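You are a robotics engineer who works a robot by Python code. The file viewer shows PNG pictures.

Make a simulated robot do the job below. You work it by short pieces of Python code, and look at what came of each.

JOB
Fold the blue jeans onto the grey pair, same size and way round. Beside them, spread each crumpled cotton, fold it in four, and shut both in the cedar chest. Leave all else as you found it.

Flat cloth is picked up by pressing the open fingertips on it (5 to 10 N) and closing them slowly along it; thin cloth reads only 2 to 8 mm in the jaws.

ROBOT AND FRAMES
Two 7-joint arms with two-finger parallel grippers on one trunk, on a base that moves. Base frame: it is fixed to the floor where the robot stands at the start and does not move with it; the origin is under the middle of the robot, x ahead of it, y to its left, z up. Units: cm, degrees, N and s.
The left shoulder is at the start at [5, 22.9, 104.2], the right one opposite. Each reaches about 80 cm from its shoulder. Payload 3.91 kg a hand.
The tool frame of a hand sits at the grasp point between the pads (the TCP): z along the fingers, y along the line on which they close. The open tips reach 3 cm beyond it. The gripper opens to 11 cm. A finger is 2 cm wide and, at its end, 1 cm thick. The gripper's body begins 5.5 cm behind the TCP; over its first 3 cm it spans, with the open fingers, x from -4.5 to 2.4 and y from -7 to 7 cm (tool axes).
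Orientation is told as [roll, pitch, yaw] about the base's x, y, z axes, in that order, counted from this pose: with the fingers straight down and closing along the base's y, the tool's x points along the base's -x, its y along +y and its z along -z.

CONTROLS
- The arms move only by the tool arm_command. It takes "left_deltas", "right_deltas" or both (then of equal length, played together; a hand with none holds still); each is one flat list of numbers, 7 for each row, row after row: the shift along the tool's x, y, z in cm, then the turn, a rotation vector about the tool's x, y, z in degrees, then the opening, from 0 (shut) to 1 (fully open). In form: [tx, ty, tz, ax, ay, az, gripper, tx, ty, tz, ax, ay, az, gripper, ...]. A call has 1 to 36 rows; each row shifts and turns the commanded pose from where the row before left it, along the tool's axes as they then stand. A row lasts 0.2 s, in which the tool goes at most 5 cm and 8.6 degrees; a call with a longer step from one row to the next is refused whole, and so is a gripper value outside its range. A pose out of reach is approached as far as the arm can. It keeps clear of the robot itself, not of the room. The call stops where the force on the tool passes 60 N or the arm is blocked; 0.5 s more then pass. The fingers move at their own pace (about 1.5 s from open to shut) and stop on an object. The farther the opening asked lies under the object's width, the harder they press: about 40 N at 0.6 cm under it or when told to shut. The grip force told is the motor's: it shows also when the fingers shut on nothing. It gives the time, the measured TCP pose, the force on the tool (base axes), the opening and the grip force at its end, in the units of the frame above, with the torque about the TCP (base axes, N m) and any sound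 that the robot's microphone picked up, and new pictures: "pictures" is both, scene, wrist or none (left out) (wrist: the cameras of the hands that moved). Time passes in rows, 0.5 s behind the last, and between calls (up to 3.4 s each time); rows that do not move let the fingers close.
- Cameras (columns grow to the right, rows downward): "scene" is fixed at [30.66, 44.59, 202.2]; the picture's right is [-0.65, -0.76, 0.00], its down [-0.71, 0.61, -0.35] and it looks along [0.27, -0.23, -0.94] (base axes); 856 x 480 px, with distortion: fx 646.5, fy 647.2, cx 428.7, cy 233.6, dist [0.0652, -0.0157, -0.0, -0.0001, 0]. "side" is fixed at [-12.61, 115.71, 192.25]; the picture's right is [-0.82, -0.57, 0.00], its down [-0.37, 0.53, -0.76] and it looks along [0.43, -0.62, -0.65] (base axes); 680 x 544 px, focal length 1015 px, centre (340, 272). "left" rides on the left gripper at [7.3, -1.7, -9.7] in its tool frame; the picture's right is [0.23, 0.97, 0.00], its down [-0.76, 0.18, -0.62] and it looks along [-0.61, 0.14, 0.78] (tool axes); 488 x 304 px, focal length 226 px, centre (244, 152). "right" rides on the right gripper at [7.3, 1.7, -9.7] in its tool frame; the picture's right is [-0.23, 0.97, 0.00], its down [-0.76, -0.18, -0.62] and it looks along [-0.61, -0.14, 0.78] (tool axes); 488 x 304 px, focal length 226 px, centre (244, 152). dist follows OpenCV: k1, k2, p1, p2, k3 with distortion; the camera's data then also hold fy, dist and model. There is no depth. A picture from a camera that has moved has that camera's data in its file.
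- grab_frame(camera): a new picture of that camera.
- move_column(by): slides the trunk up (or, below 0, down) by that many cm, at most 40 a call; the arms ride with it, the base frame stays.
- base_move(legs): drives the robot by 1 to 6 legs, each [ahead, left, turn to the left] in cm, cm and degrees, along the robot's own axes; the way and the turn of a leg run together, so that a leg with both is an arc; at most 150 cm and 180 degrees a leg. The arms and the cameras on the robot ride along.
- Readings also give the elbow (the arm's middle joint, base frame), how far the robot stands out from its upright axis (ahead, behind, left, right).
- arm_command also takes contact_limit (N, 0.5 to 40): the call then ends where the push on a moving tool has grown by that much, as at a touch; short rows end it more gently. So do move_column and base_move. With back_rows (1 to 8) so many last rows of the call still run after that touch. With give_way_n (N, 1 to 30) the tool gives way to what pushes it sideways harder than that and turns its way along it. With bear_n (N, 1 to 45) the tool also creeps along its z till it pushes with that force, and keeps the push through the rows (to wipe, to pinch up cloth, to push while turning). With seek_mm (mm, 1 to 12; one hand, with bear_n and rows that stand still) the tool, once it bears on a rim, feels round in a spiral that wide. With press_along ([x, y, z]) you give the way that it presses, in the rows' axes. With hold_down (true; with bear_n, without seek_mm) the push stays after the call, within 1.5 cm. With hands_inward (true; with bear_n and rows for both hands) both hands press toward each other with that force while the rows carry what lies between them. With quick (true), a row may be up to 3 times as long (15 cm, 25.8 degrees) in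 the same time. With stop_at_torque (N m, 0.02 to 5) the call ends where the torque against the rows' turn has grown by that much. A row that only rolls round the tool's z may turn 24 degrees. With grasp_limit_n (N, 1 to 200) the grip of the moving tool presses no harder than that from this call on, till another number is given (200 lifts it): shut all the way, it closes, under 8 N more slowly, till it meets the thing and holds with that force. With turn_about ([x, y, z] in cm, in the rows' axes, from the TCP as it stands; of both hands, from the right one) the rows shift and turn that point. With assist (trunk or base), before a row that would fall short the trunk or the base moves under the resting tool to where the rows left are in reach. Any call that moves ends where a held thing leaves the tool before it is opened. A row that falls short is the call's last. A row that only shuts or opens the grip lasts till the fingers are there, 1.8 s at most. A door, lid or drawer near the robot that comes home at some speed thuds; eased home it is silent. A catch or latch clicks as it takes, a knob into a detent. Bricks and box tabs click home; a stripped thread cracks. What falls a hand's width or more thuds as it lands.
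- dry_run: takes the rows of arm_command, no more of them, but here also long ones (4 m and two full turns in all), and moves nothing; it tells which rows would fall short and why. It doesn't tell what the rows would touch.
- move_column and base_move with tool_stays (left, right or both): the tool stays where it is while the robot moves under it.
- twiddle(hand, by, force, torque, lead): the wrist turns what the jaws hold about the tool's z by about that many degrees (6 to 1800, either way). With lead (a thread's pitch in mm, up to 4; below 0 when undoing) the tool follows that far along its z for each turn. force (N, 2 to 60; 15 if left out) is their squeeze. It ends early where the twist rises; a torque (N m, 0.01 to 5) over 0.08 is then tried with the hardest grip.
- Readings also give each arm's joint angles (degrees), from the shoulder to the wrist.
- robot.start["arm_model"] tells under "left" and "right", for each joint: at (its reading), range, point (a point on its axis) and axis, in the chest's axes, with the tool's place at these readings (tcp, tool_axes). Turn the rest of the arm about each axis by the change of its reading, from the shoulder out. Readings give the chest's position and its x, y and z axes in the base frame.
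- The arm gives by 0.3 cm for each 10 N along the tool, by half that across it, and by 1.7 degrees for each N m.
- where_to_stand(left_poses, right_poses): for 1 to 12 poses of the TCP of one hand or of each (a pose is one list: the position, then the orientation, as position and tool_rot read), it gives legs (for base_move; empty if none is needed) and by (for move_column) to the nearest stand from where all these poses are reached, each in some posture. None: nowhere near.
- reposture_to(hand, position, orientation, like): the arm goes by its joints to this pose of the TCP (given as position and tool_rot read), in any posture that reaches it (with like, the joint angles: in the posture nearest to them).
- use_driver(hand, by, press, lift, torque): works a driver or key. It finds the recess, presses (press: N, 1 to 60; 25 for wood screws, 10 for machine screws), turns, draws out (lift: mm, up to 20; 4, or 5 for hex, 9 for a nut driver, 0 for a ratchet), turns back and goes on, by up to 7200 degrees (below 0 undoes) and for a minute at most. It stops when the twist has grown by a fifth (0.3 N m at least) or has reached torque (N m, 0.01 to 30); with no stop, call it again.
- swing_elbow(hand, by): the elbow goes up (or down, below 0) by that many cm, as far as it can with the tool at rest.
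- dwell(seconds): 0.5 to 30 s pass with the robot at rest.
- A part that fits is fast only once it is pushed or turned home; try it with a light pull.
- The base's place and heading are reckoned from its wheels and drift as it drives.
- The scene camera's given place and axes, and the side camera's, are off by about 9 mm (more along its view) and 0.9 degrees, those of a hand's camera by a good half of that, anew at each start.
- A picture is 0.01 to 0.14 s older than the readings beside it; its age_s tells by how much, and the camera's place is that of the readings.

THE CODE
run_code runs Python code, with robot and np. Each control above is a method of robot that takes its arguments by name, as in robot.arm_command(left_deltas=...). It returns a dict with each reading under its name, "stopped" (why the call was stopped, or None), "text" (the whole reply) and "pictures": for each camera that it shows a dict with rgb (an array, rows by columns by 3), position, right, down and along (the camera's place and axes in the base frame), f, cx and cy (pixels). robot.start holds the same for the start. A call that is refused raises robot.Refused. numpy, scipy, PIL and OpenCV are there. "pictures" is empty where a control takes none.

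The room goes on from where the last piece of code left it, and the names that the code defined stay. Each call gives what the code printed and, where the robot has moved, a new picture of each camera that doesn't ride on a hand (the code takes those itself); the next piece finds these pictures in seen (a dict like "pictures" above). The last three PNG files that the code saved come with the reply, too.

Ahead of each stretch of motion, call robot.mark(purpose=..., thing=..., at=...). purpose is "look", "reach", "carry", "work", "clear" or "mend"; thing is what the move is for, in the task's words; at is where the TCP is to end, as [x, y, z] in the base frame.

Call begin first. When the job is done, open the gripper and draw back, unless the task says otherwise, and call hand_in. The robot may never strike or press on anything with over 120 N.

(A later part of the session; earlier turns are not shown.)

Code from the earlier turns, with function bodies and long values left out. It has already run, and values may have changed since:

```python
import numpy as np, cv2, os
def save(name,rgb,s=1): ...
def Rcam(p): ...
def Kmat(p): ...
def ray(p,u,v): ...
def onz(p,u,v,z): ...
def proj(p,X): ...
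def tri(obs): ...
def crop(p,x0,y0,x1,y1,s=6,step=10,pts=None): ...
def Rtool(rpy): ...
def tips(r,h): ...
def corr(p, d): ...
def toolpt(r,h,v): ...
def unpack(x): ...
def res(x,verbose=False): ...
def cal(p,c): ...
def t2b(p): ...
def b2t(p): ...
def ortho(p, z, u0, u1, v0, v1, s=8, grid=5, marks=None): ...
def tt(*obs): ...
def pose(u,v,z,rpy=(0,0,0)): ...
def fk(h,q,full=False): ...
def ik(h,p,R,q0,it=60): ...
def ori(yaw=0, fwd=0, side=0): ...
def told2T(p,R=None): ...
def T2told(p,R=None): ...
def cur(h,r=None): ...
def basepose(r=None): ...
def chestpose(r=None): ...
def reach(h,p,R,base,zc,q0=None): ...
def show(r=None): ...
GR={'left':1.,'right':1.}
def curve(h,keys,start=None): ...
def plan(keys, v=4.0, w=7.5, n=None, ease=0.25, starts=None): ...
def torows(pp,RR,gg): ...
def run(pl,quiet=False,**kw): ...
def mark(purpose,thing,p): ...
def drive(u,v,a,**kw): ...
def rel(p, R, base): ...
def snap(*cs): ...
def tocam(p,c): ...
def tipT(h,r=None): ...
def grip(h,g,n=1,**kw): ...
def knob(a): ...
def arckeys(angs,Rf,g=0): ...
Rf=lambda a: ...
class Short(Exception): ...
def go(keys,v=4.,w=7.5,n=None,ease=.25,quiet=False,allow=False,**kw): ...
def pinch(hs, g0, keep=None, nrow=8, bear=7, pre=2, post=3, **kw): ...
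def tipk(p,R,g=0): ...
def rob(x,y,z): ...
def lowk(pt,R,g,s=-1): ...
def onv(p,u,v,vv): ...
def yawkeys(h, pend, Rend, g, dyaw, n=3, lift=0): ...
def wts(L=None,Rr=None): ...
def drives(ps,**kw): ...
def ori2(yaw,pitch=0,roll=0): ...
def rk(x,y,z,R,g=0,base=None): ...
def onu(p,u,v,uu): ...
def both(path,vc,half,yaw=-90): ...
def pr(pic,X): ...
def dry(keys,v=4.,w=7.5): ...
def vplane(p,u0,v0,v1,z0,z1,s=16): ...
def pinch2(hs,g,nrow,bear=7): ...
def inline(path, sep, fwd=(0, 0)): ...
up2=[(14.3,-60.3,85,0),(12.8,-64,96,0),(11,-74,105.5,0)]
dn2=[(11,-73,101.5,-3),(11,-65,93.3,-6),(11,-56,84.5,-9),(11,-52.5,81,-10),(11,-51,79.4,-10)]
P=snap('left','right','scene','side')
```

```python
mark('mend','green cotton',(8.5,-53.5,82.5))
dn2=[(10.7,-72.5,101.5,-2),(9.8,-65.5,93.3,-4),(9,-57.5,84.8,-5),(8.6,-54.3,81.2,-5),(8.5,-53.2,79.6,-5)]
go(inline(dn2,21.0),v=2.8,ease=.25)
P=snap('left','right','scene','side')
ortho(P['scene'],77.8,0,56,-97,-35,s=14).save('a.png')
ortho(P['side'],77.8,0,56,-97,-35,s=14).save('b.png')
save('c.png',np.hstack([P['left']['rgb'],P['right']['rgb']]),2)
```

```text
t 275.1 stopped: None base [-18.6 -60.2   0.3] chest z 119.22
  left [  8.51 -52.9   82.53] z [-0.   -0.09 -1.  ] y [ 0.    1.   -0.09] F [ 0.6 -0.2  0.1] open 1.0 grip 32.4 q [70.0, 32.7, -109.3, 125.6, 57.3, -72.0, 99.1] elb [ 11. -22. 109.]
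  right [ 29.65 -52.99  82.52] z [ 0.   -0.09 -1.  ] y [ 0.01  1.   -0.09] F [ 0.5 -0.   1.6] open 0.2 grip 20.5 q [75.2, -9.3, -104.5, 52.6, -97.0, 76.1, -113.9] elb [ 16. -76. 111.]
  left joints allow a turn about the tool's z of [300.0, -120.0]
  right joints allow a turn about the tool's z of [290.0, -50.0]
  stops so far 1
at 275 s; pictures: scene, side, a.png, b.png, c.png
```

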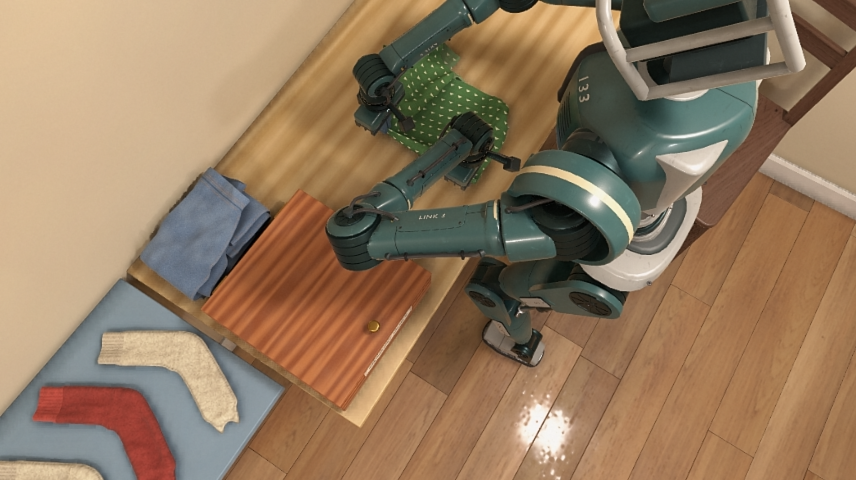

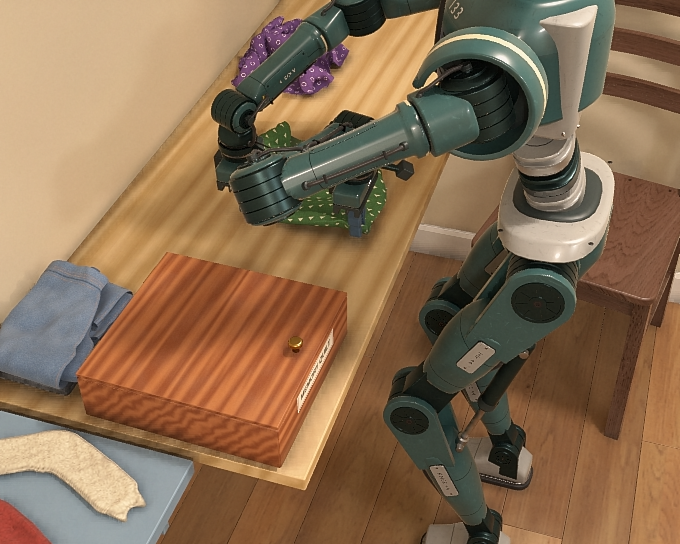

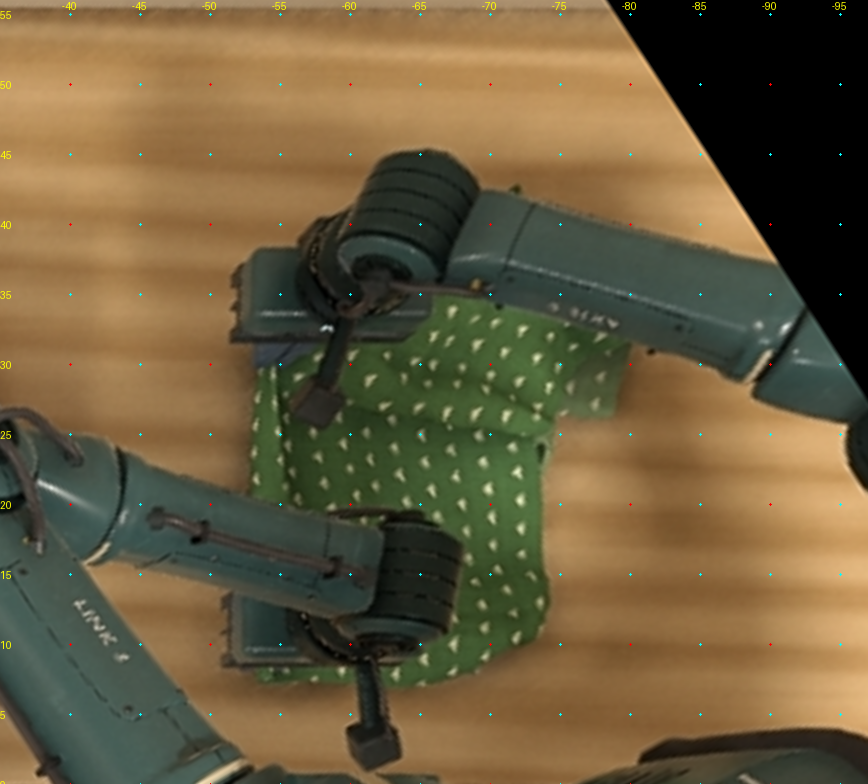

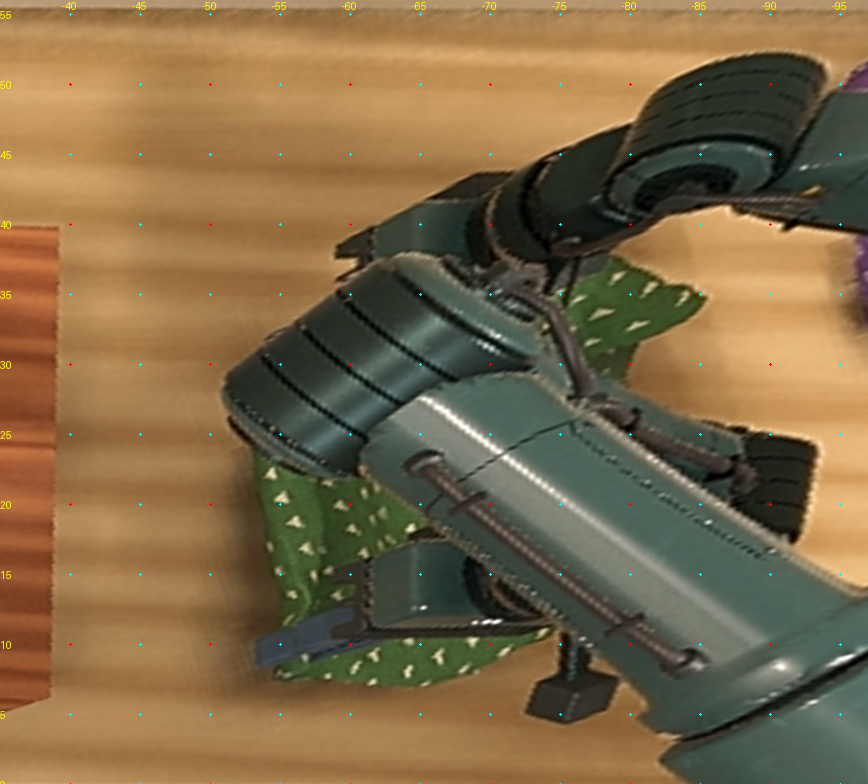

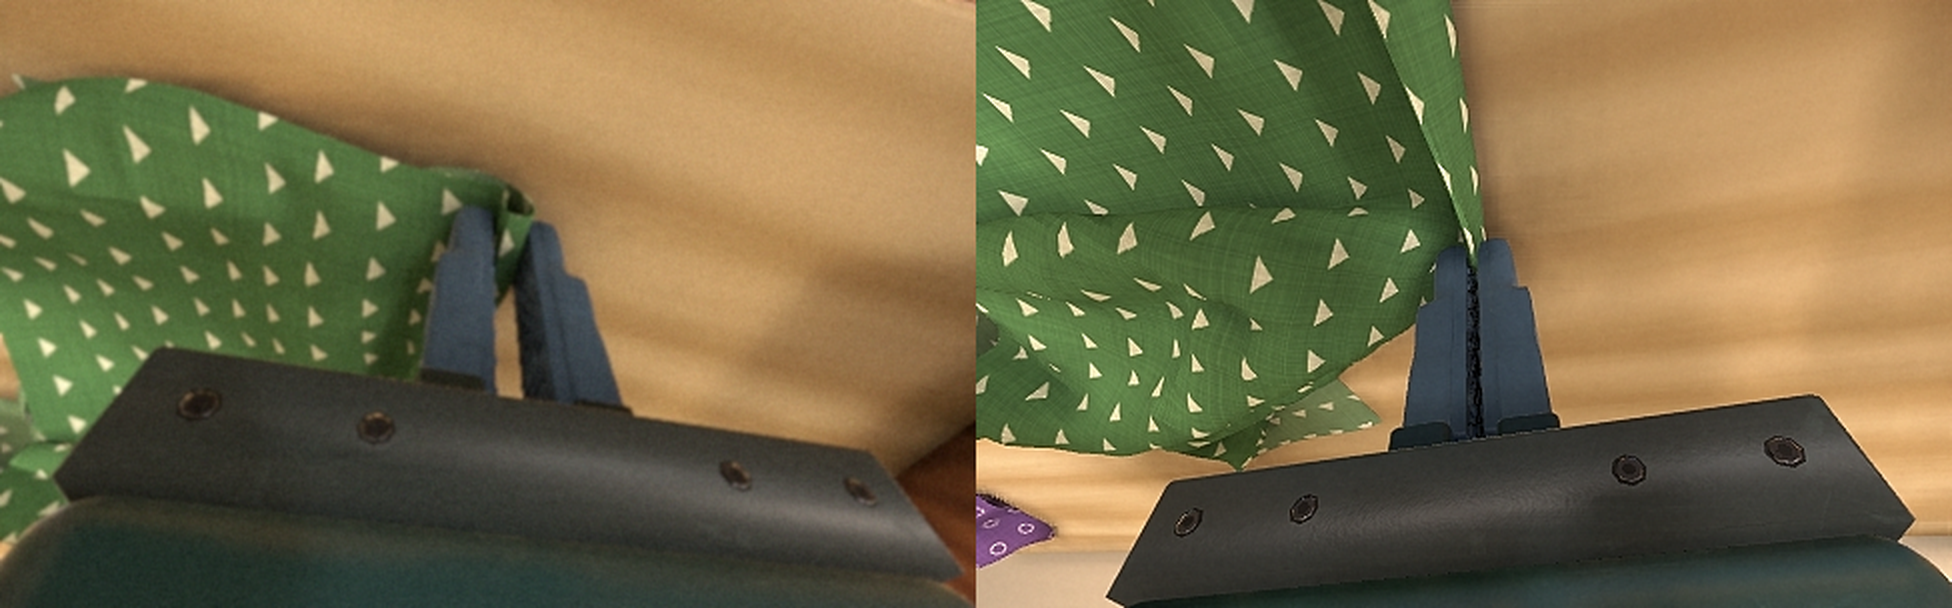

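```python
mark('mend','green cotton',(12,-68,94))
K={}
for h,pe,Re in(('left',(12,-67,91),ori(0)),('right',(36,-76,92),ori(0))):
    p,R0=cur(h);t=p+3*R0[:,2]
    K[h]=[tipk(t+[0,0,.3],R0,.33),tipk(t+[0,-.5,5],R0,.33),tipk(pe,Re,.3)]
grip(['left','right'],.3,n=1)
go({h:k[1:] for h,k in K.items()},v=3.2)
P=snap('left','right','scene','side')
a=ortho(P['left'],77.8,2,32,-90,-50,s=22,grid=2);b=ortho(P['right'],77.8,24,50,-94,-54,s=22,grid=2)
a.save('a.png');b.save('b.png')
ortho(P['side'],77.8,0,56,-97,-35,s=14).save('c.png')
```

```text
t 276.0 stopped: None base [-18.6 -60.2   0.3] chest z 119.21
  left [  8.51 -52.91  82.53] z [-0.   -0.09 -1.  ] y [ 0.    1.   -0.09] F [ 0.2 -0.3  0.3] open 3.3 grip 0.1 q [70.0, 32.7, -109.3, 125.6, 57.3, -72.0, 99.1] elb [ 11. -22. 109.]
  right [ 29.64 -52.97  82.53] z [ 0.   -0.09 -1.  ] y [ 0.01  1.   -0.09] F [0.3 0.3 0. ] open 3.32 grip 0.1 q [75.3, -9.2, -104.6, 52.8, -97.0, 76.1, -113.8] elb [ 16. -76. 111.]
  left_mean force [0.38, -0.12, 0.21]
  right_mean force [0.21, 0.36, 0.43]
  left joints allow a turn about the tool's z of [300.0, -120.0]
  right joints allow a turn about the tool's z of [290.0, -50.0]
  stops so far 1
t 279.3 stopped: None base [-18.6 -60.2   0.3] chest z 119.17
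  left [ 12.  -67.   94.1] z [ 0. -0. -1.] y [ 0.  1. -0.] F [ 0.1 -0.1  0.1] open 3.3 grip 0.1 q [82.5, 3.9, -95.0, 107.5, 81.0, -87.1, 103.8] elb [ 17. -37. 115.]
  right [ 36.14 -75.87  95.  ] z [-0.01 -0.01 -1.  ] y [-0.    1.   -0.01] F [0.4 0.2 0.2] open 3.32 grip 0.1 q [88.2, 29.0, -96.7, 76.3, -89.8, 82.8, -132.3] elb [ 15. -96. 118.]
  left joints allow a turn about the tool's z of [270.0, -80.0]
  right joints allow a turn about the tool's z of [300.0, -40.0]
  stops so far 1
at 279 s; pictures: scene, side, a.png, b.png, c.png
```

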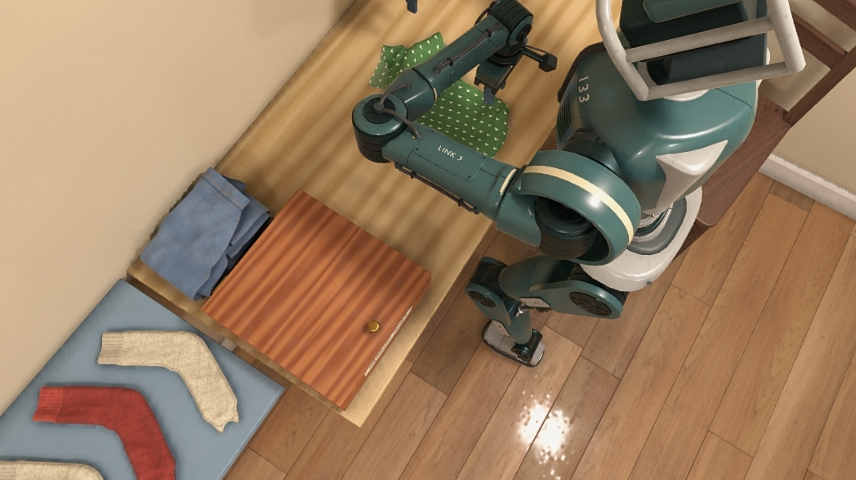

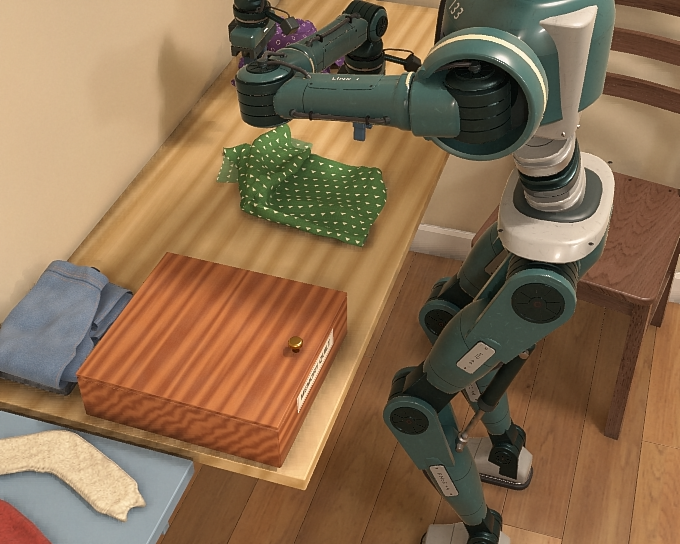

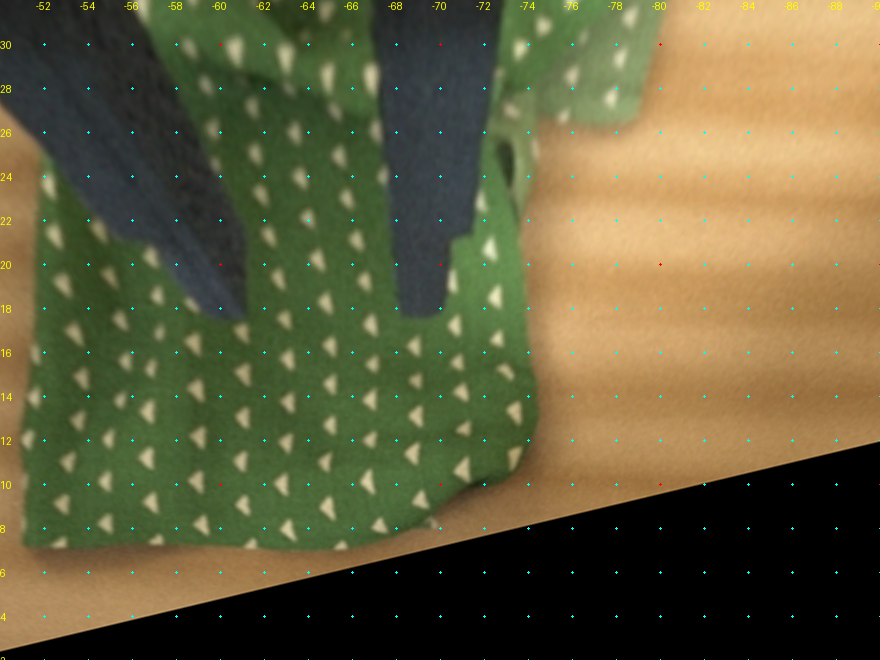

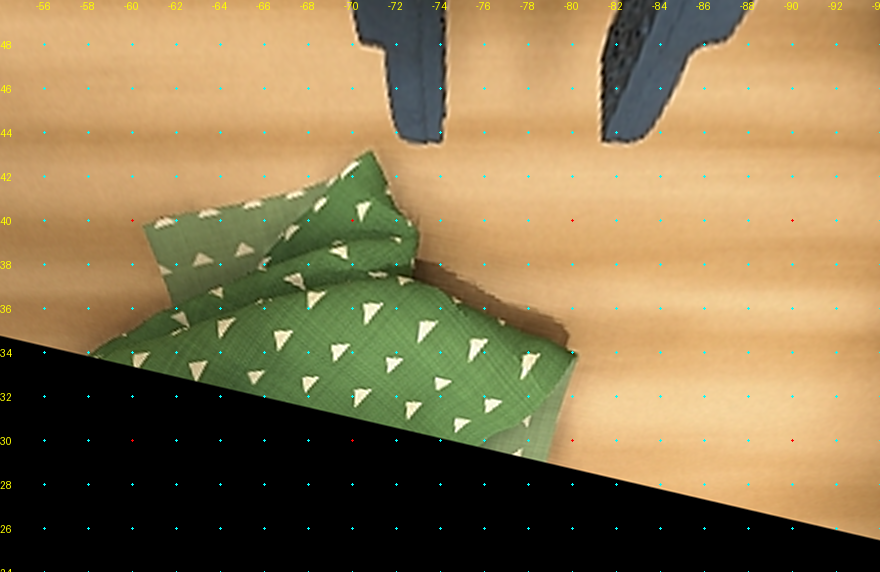

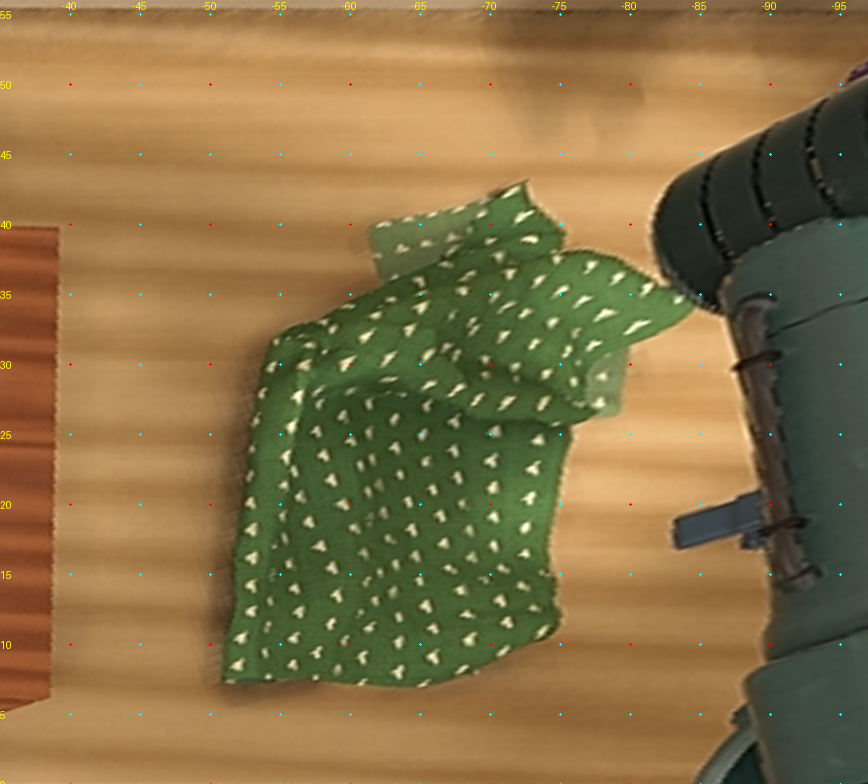

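```python
bp=basepose()
for z in(119.2,114.2):
    for pit in(0,8,14):
        Rl=ori(-169,pit);print(z,pit,reach('left',np.array([38.9,-63.3,78])-3*Rl[:,2],Rl,bp,z,q0=[80,0,-95,50,80,-80,-130]))
crop(P['right'],190,0,340,130,s=7).save('a.png')
crop(P['side'],210,115,330,195,s=9).save('b.png')
crop(P['left'],110,95,230,200,s=8).save('c.png')
```

```text
119.2 0 (array([  70.,  -21.,  -92.,    8.,   82.,  -71., -138.]), 0.48, array([ 13., -50., 109.]))
119.2 8 (array([  71.,   -9.,  -97.,   36.,   75.,  -67., -120.]), 0.01, array([ 15., -44., 109.]))
119.2 14 (array([  71.,   -4., -100.,   47.,   69.,  -64., -110.]), 0.01, array([ 15., -41., 109.]))
114.2 0 (array([  75.,  -13.,  -92.,   25.,   83.,  -78., -130.]), 0.01, array([ 15., -46., 107.]))
114.2 8 (array([  76.,   -5.,  -95.,   45.,   76.,  -72., -116.]), 0.02, array([ 16., -42., 107.]))
114.2 14 (array([  77.,   -1.,  -98.,   55.,   71.,  -69., -108.]), 0.0, array([ 16., -40., 107.]))
at 279 s; pictures: a.png, b.png, c.png
```

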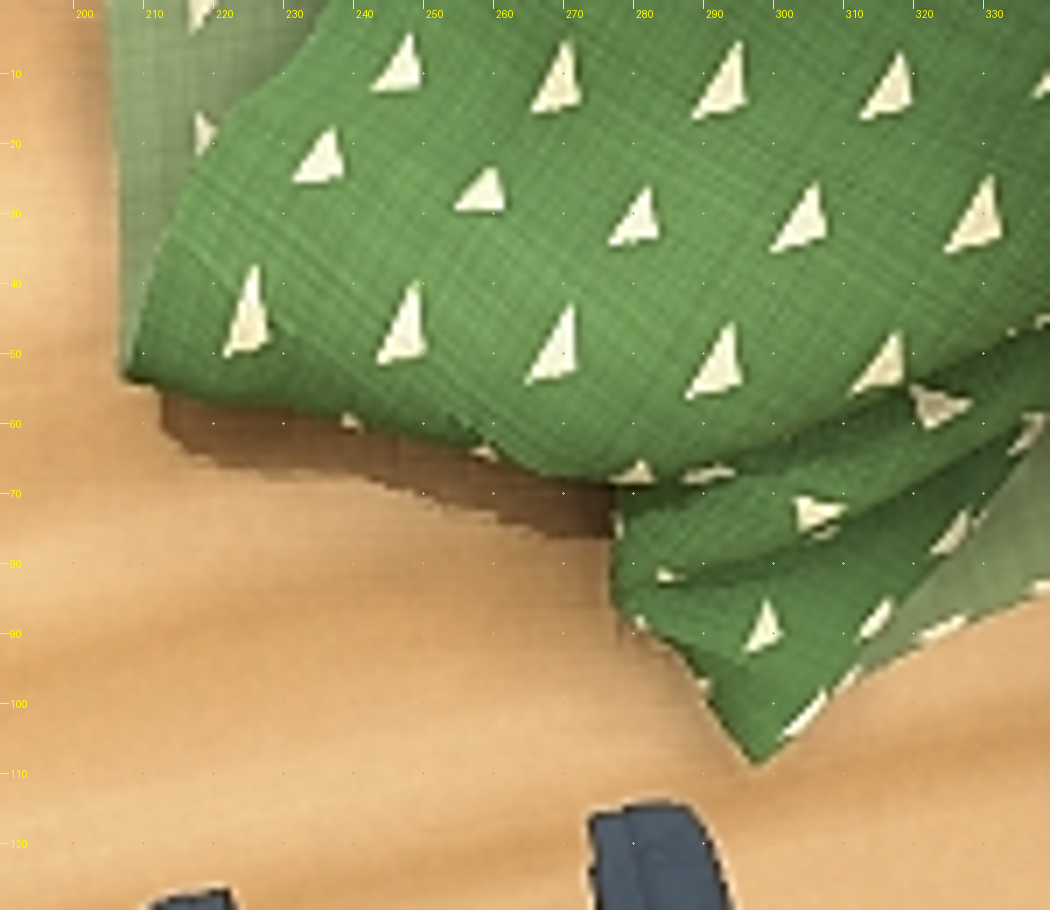

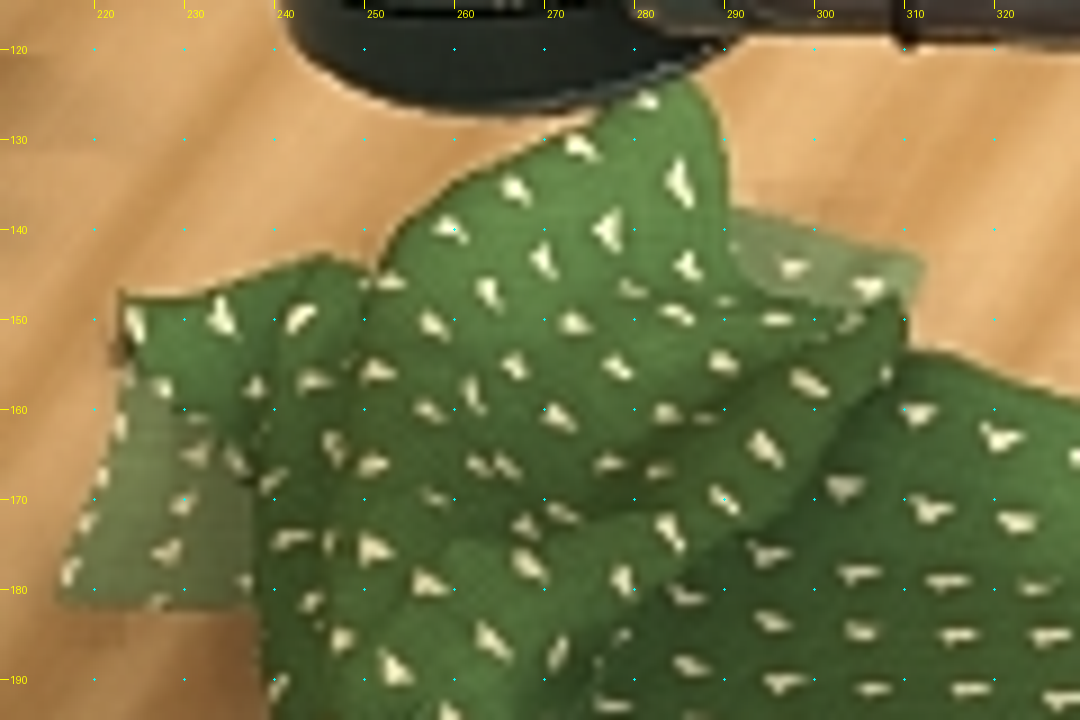

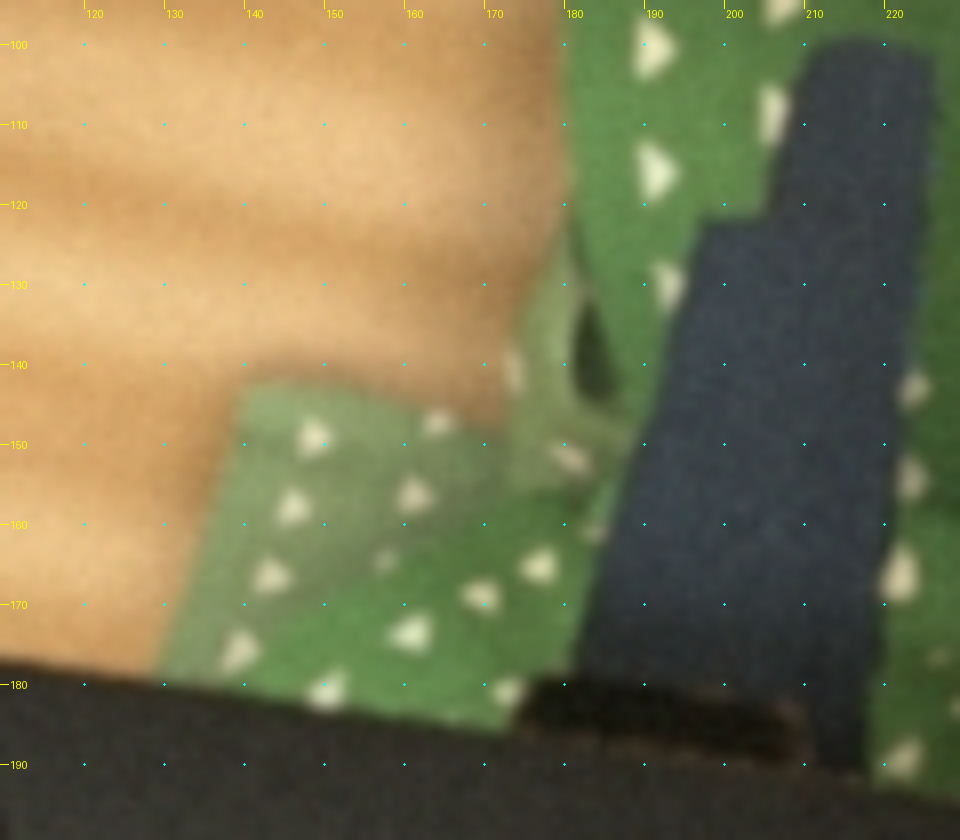

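```python
mark('mend','green cotton',(28.9,-78.2,81.2))
Rr=ori(-100)
K={'right':[tipk([32,-79,90],ori(-40),.28),tipk([28,-79,85.5],ori(-85),.27),tipk([27.8,-78.6,82],Rr,.27)],
   'left':[tipk([18,-58,92],ori(-45),.3),tipk([26,-53,92],ori(-100),.3),tipk([32,-52,91],ori(-135,3),.29)]}
go(K,v=3.5,w=7.8)
P=snap('left','right')
ortho(P['right'],77.8,20,40,-88,-68,s=40,grid=1,marks=tipT('right')).save('a.png')
save('b.png',np.hstack([P['left']['rgb'],P['right']['rgb']]),2)
```

```text
t 284.5 stopped: None base [-18.6 -60.2   0.3] chest z 119.14
  left [ 31.83 -51.98  94.  ] z [ 0.05  0.   -1.  ] y [ 0.71 -0.71  0.03] F [ 0.  -0.2 -0.2] open 3.3 grip 0.2 q [87.4, 24.2, -97.5, 86.6, 85.4, -80.0, -72.3] elb [ 15. -26. 118.]
  right [ 27.85 -78.61  84.95] z [-0.    0.01 -1.  ] y [ 0.99 -0.17 -0.  ] F [0.4 0.4 0.5] open 3.0 grip 0.0 q [78.8, 40.2, -102.4, 95.0, -100.6, 71.1, -22.2] elb [  11. -101.  114.]
  left joints allow a turn about the tool's z of [100.0, -240.0]
  right joints allow a turn about the tool's z of [200.0, -150.0]
  stops so far 1
at 285 s; pictures: scene, side, a.png, b.png
```

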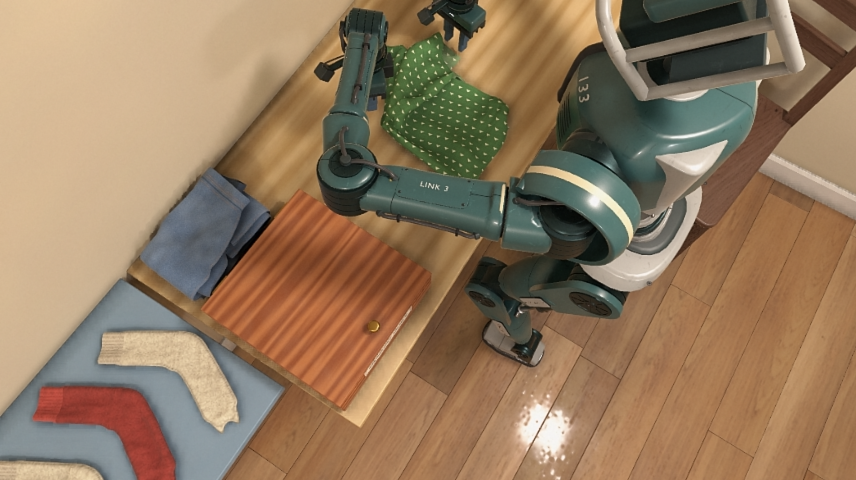

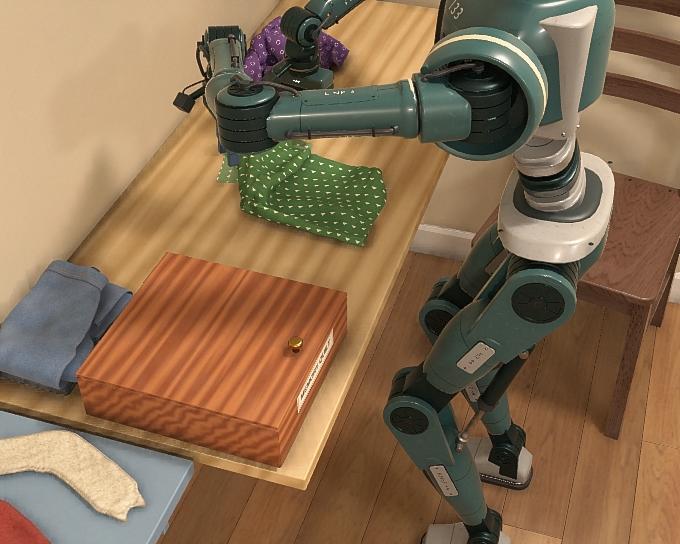

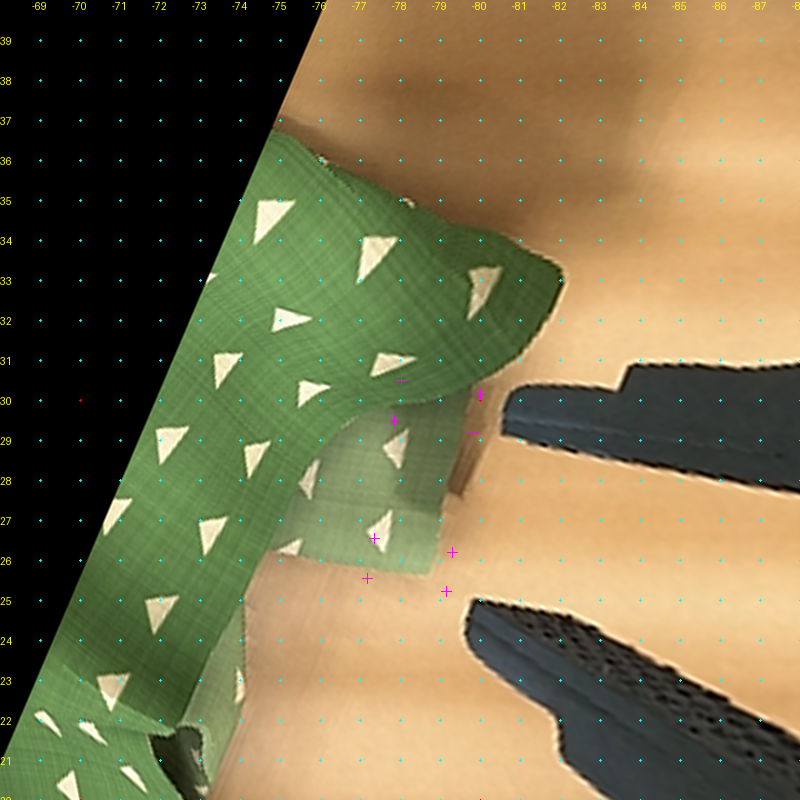

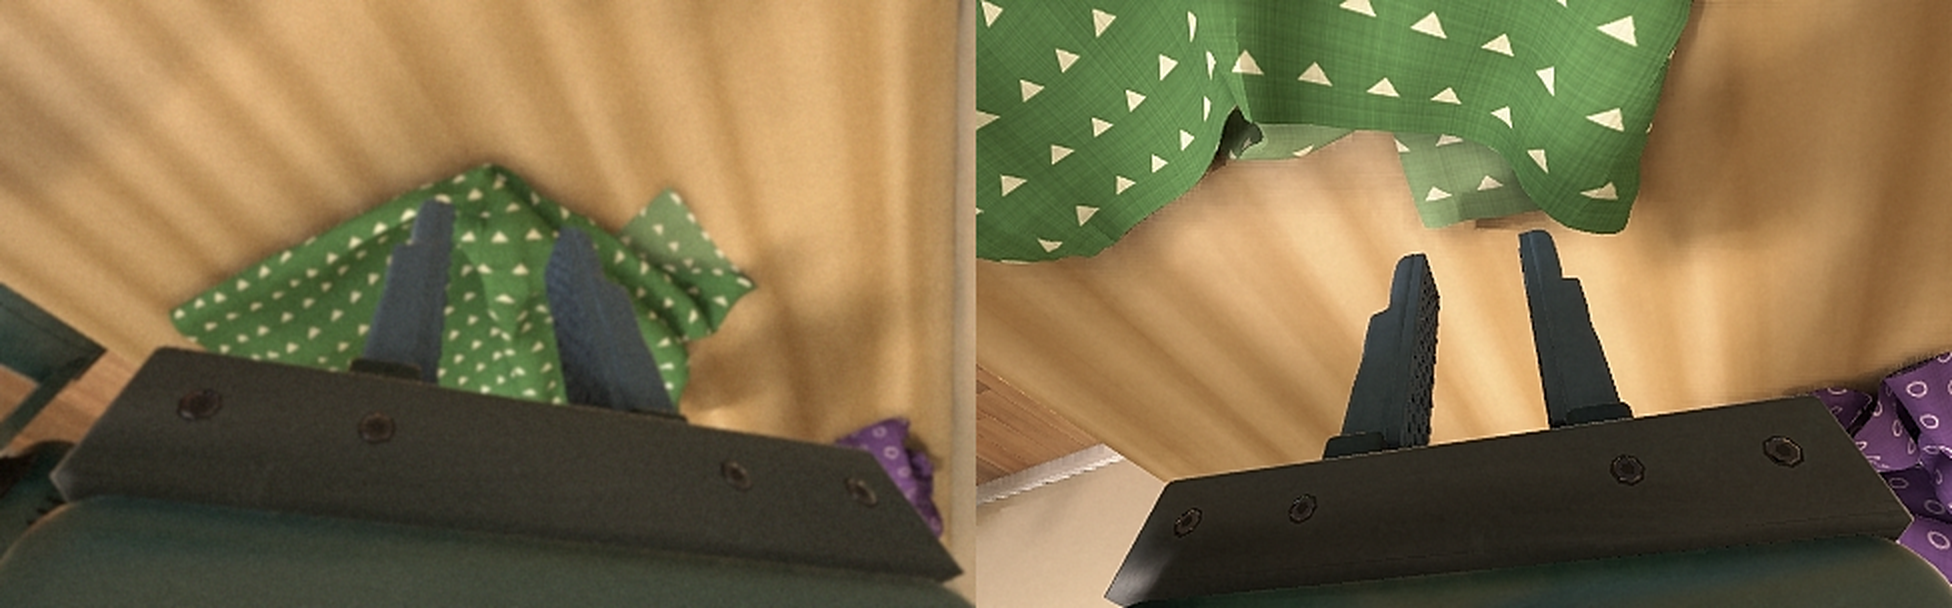

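```python
go({'right':[tipk([27.5,-78.1,80.2],Rr,.27),tipk([28.1,-78.0,79.1],Rr,.27),tipk([28.35,-77.95,78.6],Rr,.27)]},v=1.6,ease=.3)
r=pinch(['right'],.27,nrow=6,bear=8)
if r['stopped']: grip(['right'],0.,n=2)
P=snap('left','right')
save('b.png',np.hstack([P['left']['rgb'],P['right']['rgb']]),2)
ortho(P['left'],77.8,30,48,-76,-54,s=40,grid=1).save('a.png')
```

```text
t 285.6 stopped: None base [-18.6 -60.2   0.3] chest z 119.14
  left [ 31.84 -51.98  93.98] z [ 0.05  0.   -1.  ] y [ 0.71 -0.71  0.03] F [ 0.2 -0.1  0. ] open 3.3 grip 0.0 q [87.4, 24.1, -97.5, 86.6, 85.4, -80.0, -72.2] elb [ 15. -26. 117.]
  right [ 28.35 -77.87  81.55] z [ 0.  0. -1.] y [ 0.98 -0.18  0.  ] F [0.5 0.2 0.3] open 3.0 grip 0.0 q [75.2, 36.9, -103.3, 90.0, -102.7, 68.1, -22.3] elb [  12. -100.  112.]
  right joints allow a turn about the tool's z of [200.0, -150.0]
  stops so far 1
t 289.2 stopped: None base [-18.6 -60.2   0.3] chest z 119.15
  left [ 31.8  -51.97  94.01] z [ 0.05  0.   -1.  ] y [ 0.71 -0.71  0.04] F [ 0.2 -0.3  0. ] open 3.3 grip 0.0 q [87.4, 24.1, -97.5, 86.6, 85.4, -80.0, -72.2] elb [ 15. -26. 117.]
  right [ 28.47 -77.84  81.24] z [ 0.    0.01 -1.  ] y [ 0.98 -0.18  0.  ] F [ 0.6 -0.1  7.9] open 0.7 grip 25.4 q [74.8, 36.6, -103.2, 89.3, -102.9, 67.6, -22.7] elb [  12. -100.  112.]
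  left_mean force [0.13, -0.19, 0.02]
  right_mean force [0.36, 0.25, 7.29]
  right joints allow a turn about the tool's z of [200.0, -150.0]
  stops so far 1
at 289 s; pictures: scene, side, b.png, a.png
```

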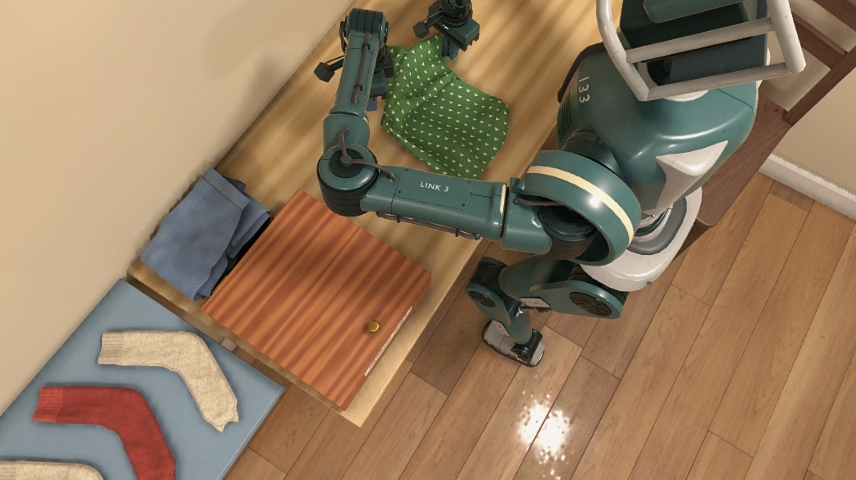

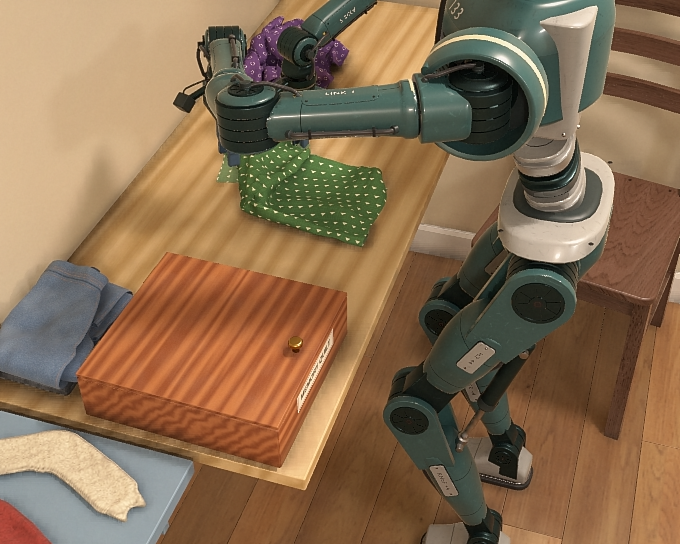

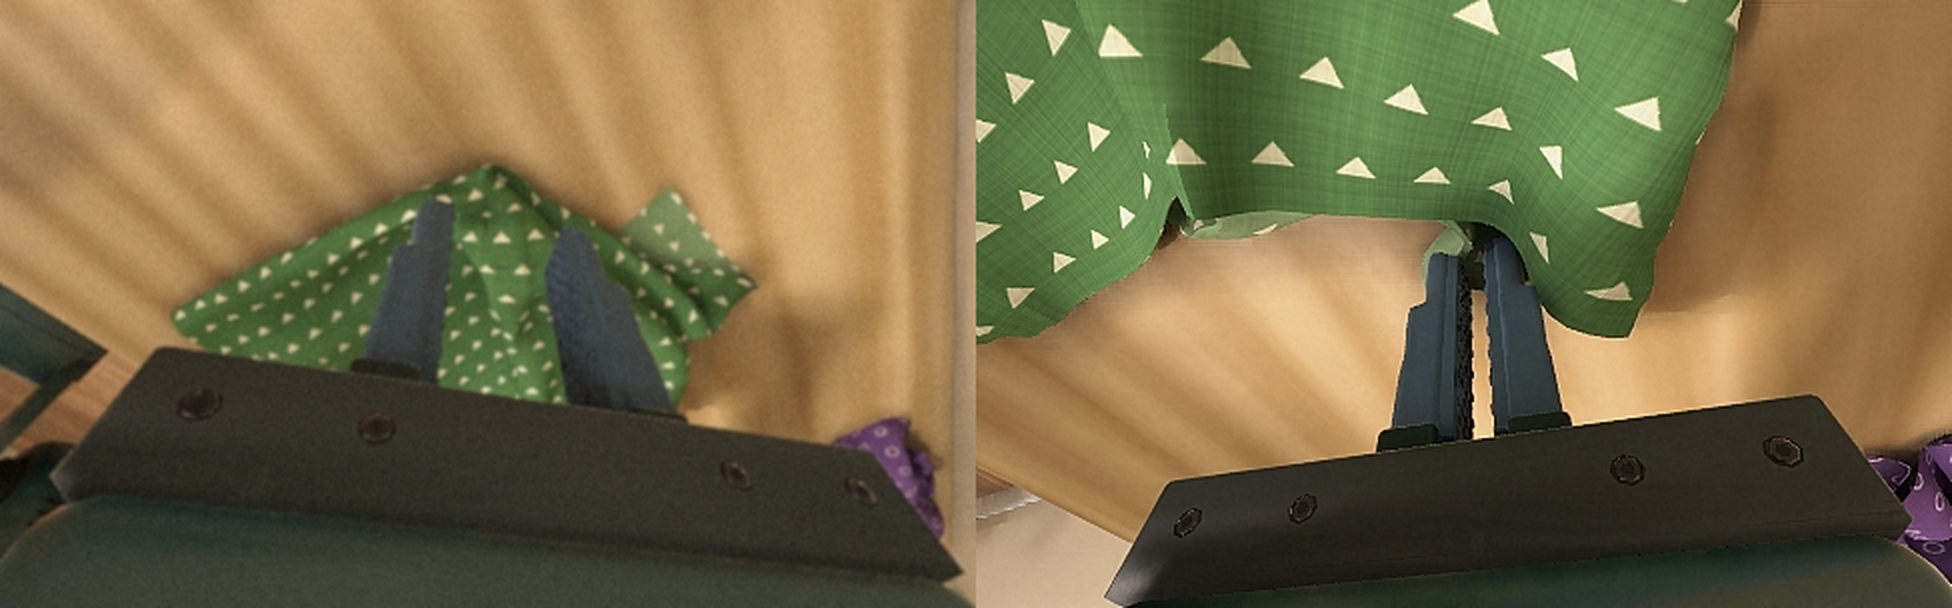

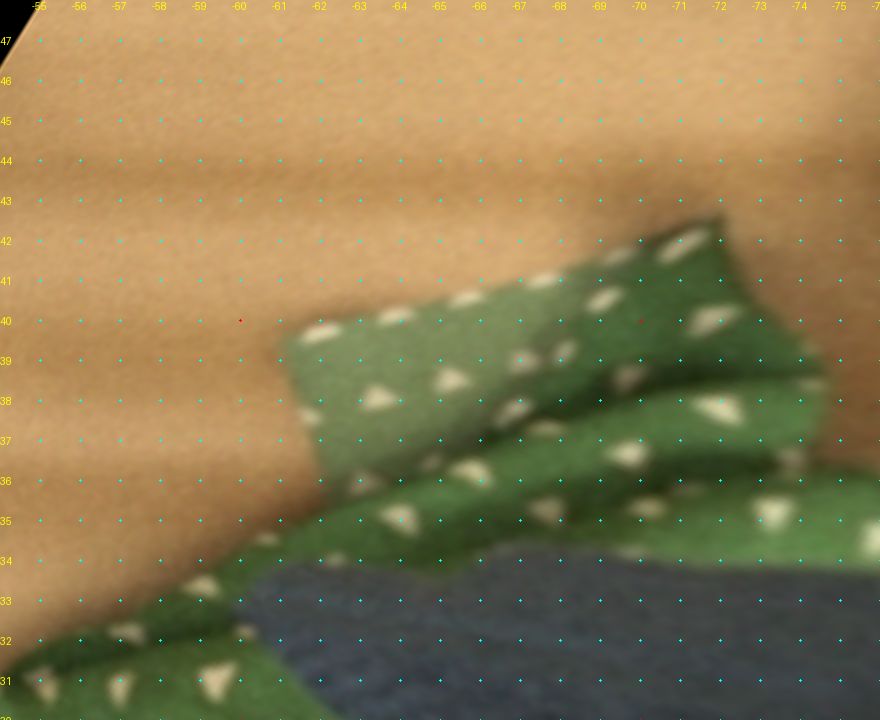

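```python
mark('mend','green cotton',(39,-63.8,81.2))
Rl=ori2(-167,8);print(Rl[:,2])
K={'right':[tipk([27.5,-81,79.8],ori(-97)),tipk([26,-84.5,80.3],ori(-92))],
   'left':[tipk([37,-58.5,87.5],ori2(-155,6),.29),tipk([39.3,-63.7,81.5],Rl,.29)]}
go(K,v=2.5)
P=snap('left','right')
save('b.png',np.hstack([P['left']['rgb'],P['right']['rgb']]),2)
ortho(P['left'],77.8,30,48,-76,-54,s=40,grid=1,marks=tipT('left')).save('a.png')
```

```text
[ 0.1356061   0.03130714 -0.99026807]
t 291.6 stopped: None base [-18.6 -60.2   0.3] chest z 119.26
  left [ 38.91 -63.8   84.42] z [ 0.14  0.03 -0.99] y [ 0.22 -0.98  0.  ] F [ 0.1 -0.1  0.2] open 3.3 grip 0.0 q [76.3, -8.5, -101.1, 38.9, 80.8, -70.2, -116.2] elb [ 16. -43. 112.]
  right [ 25.9  -84.57  82.95] z [-0.01 -0.01 -1.  ] y [ 1.   -0.03 -0.01] F [0.5 0.6 0.1] open 0.64 grip 23.9 q [76.8, 49.0, -104.2, 98.0, -102.6, 68.0, -35.1] elb [   8. -105.  114.]
  left joints allow a turn about the tool's z of [50.0, -290.0]
  right joints allow a turn about the tool's z of [210.0, -140.0]
  stops so far 1
at 292 s; pictures: scene, side, b.png, a.png
```

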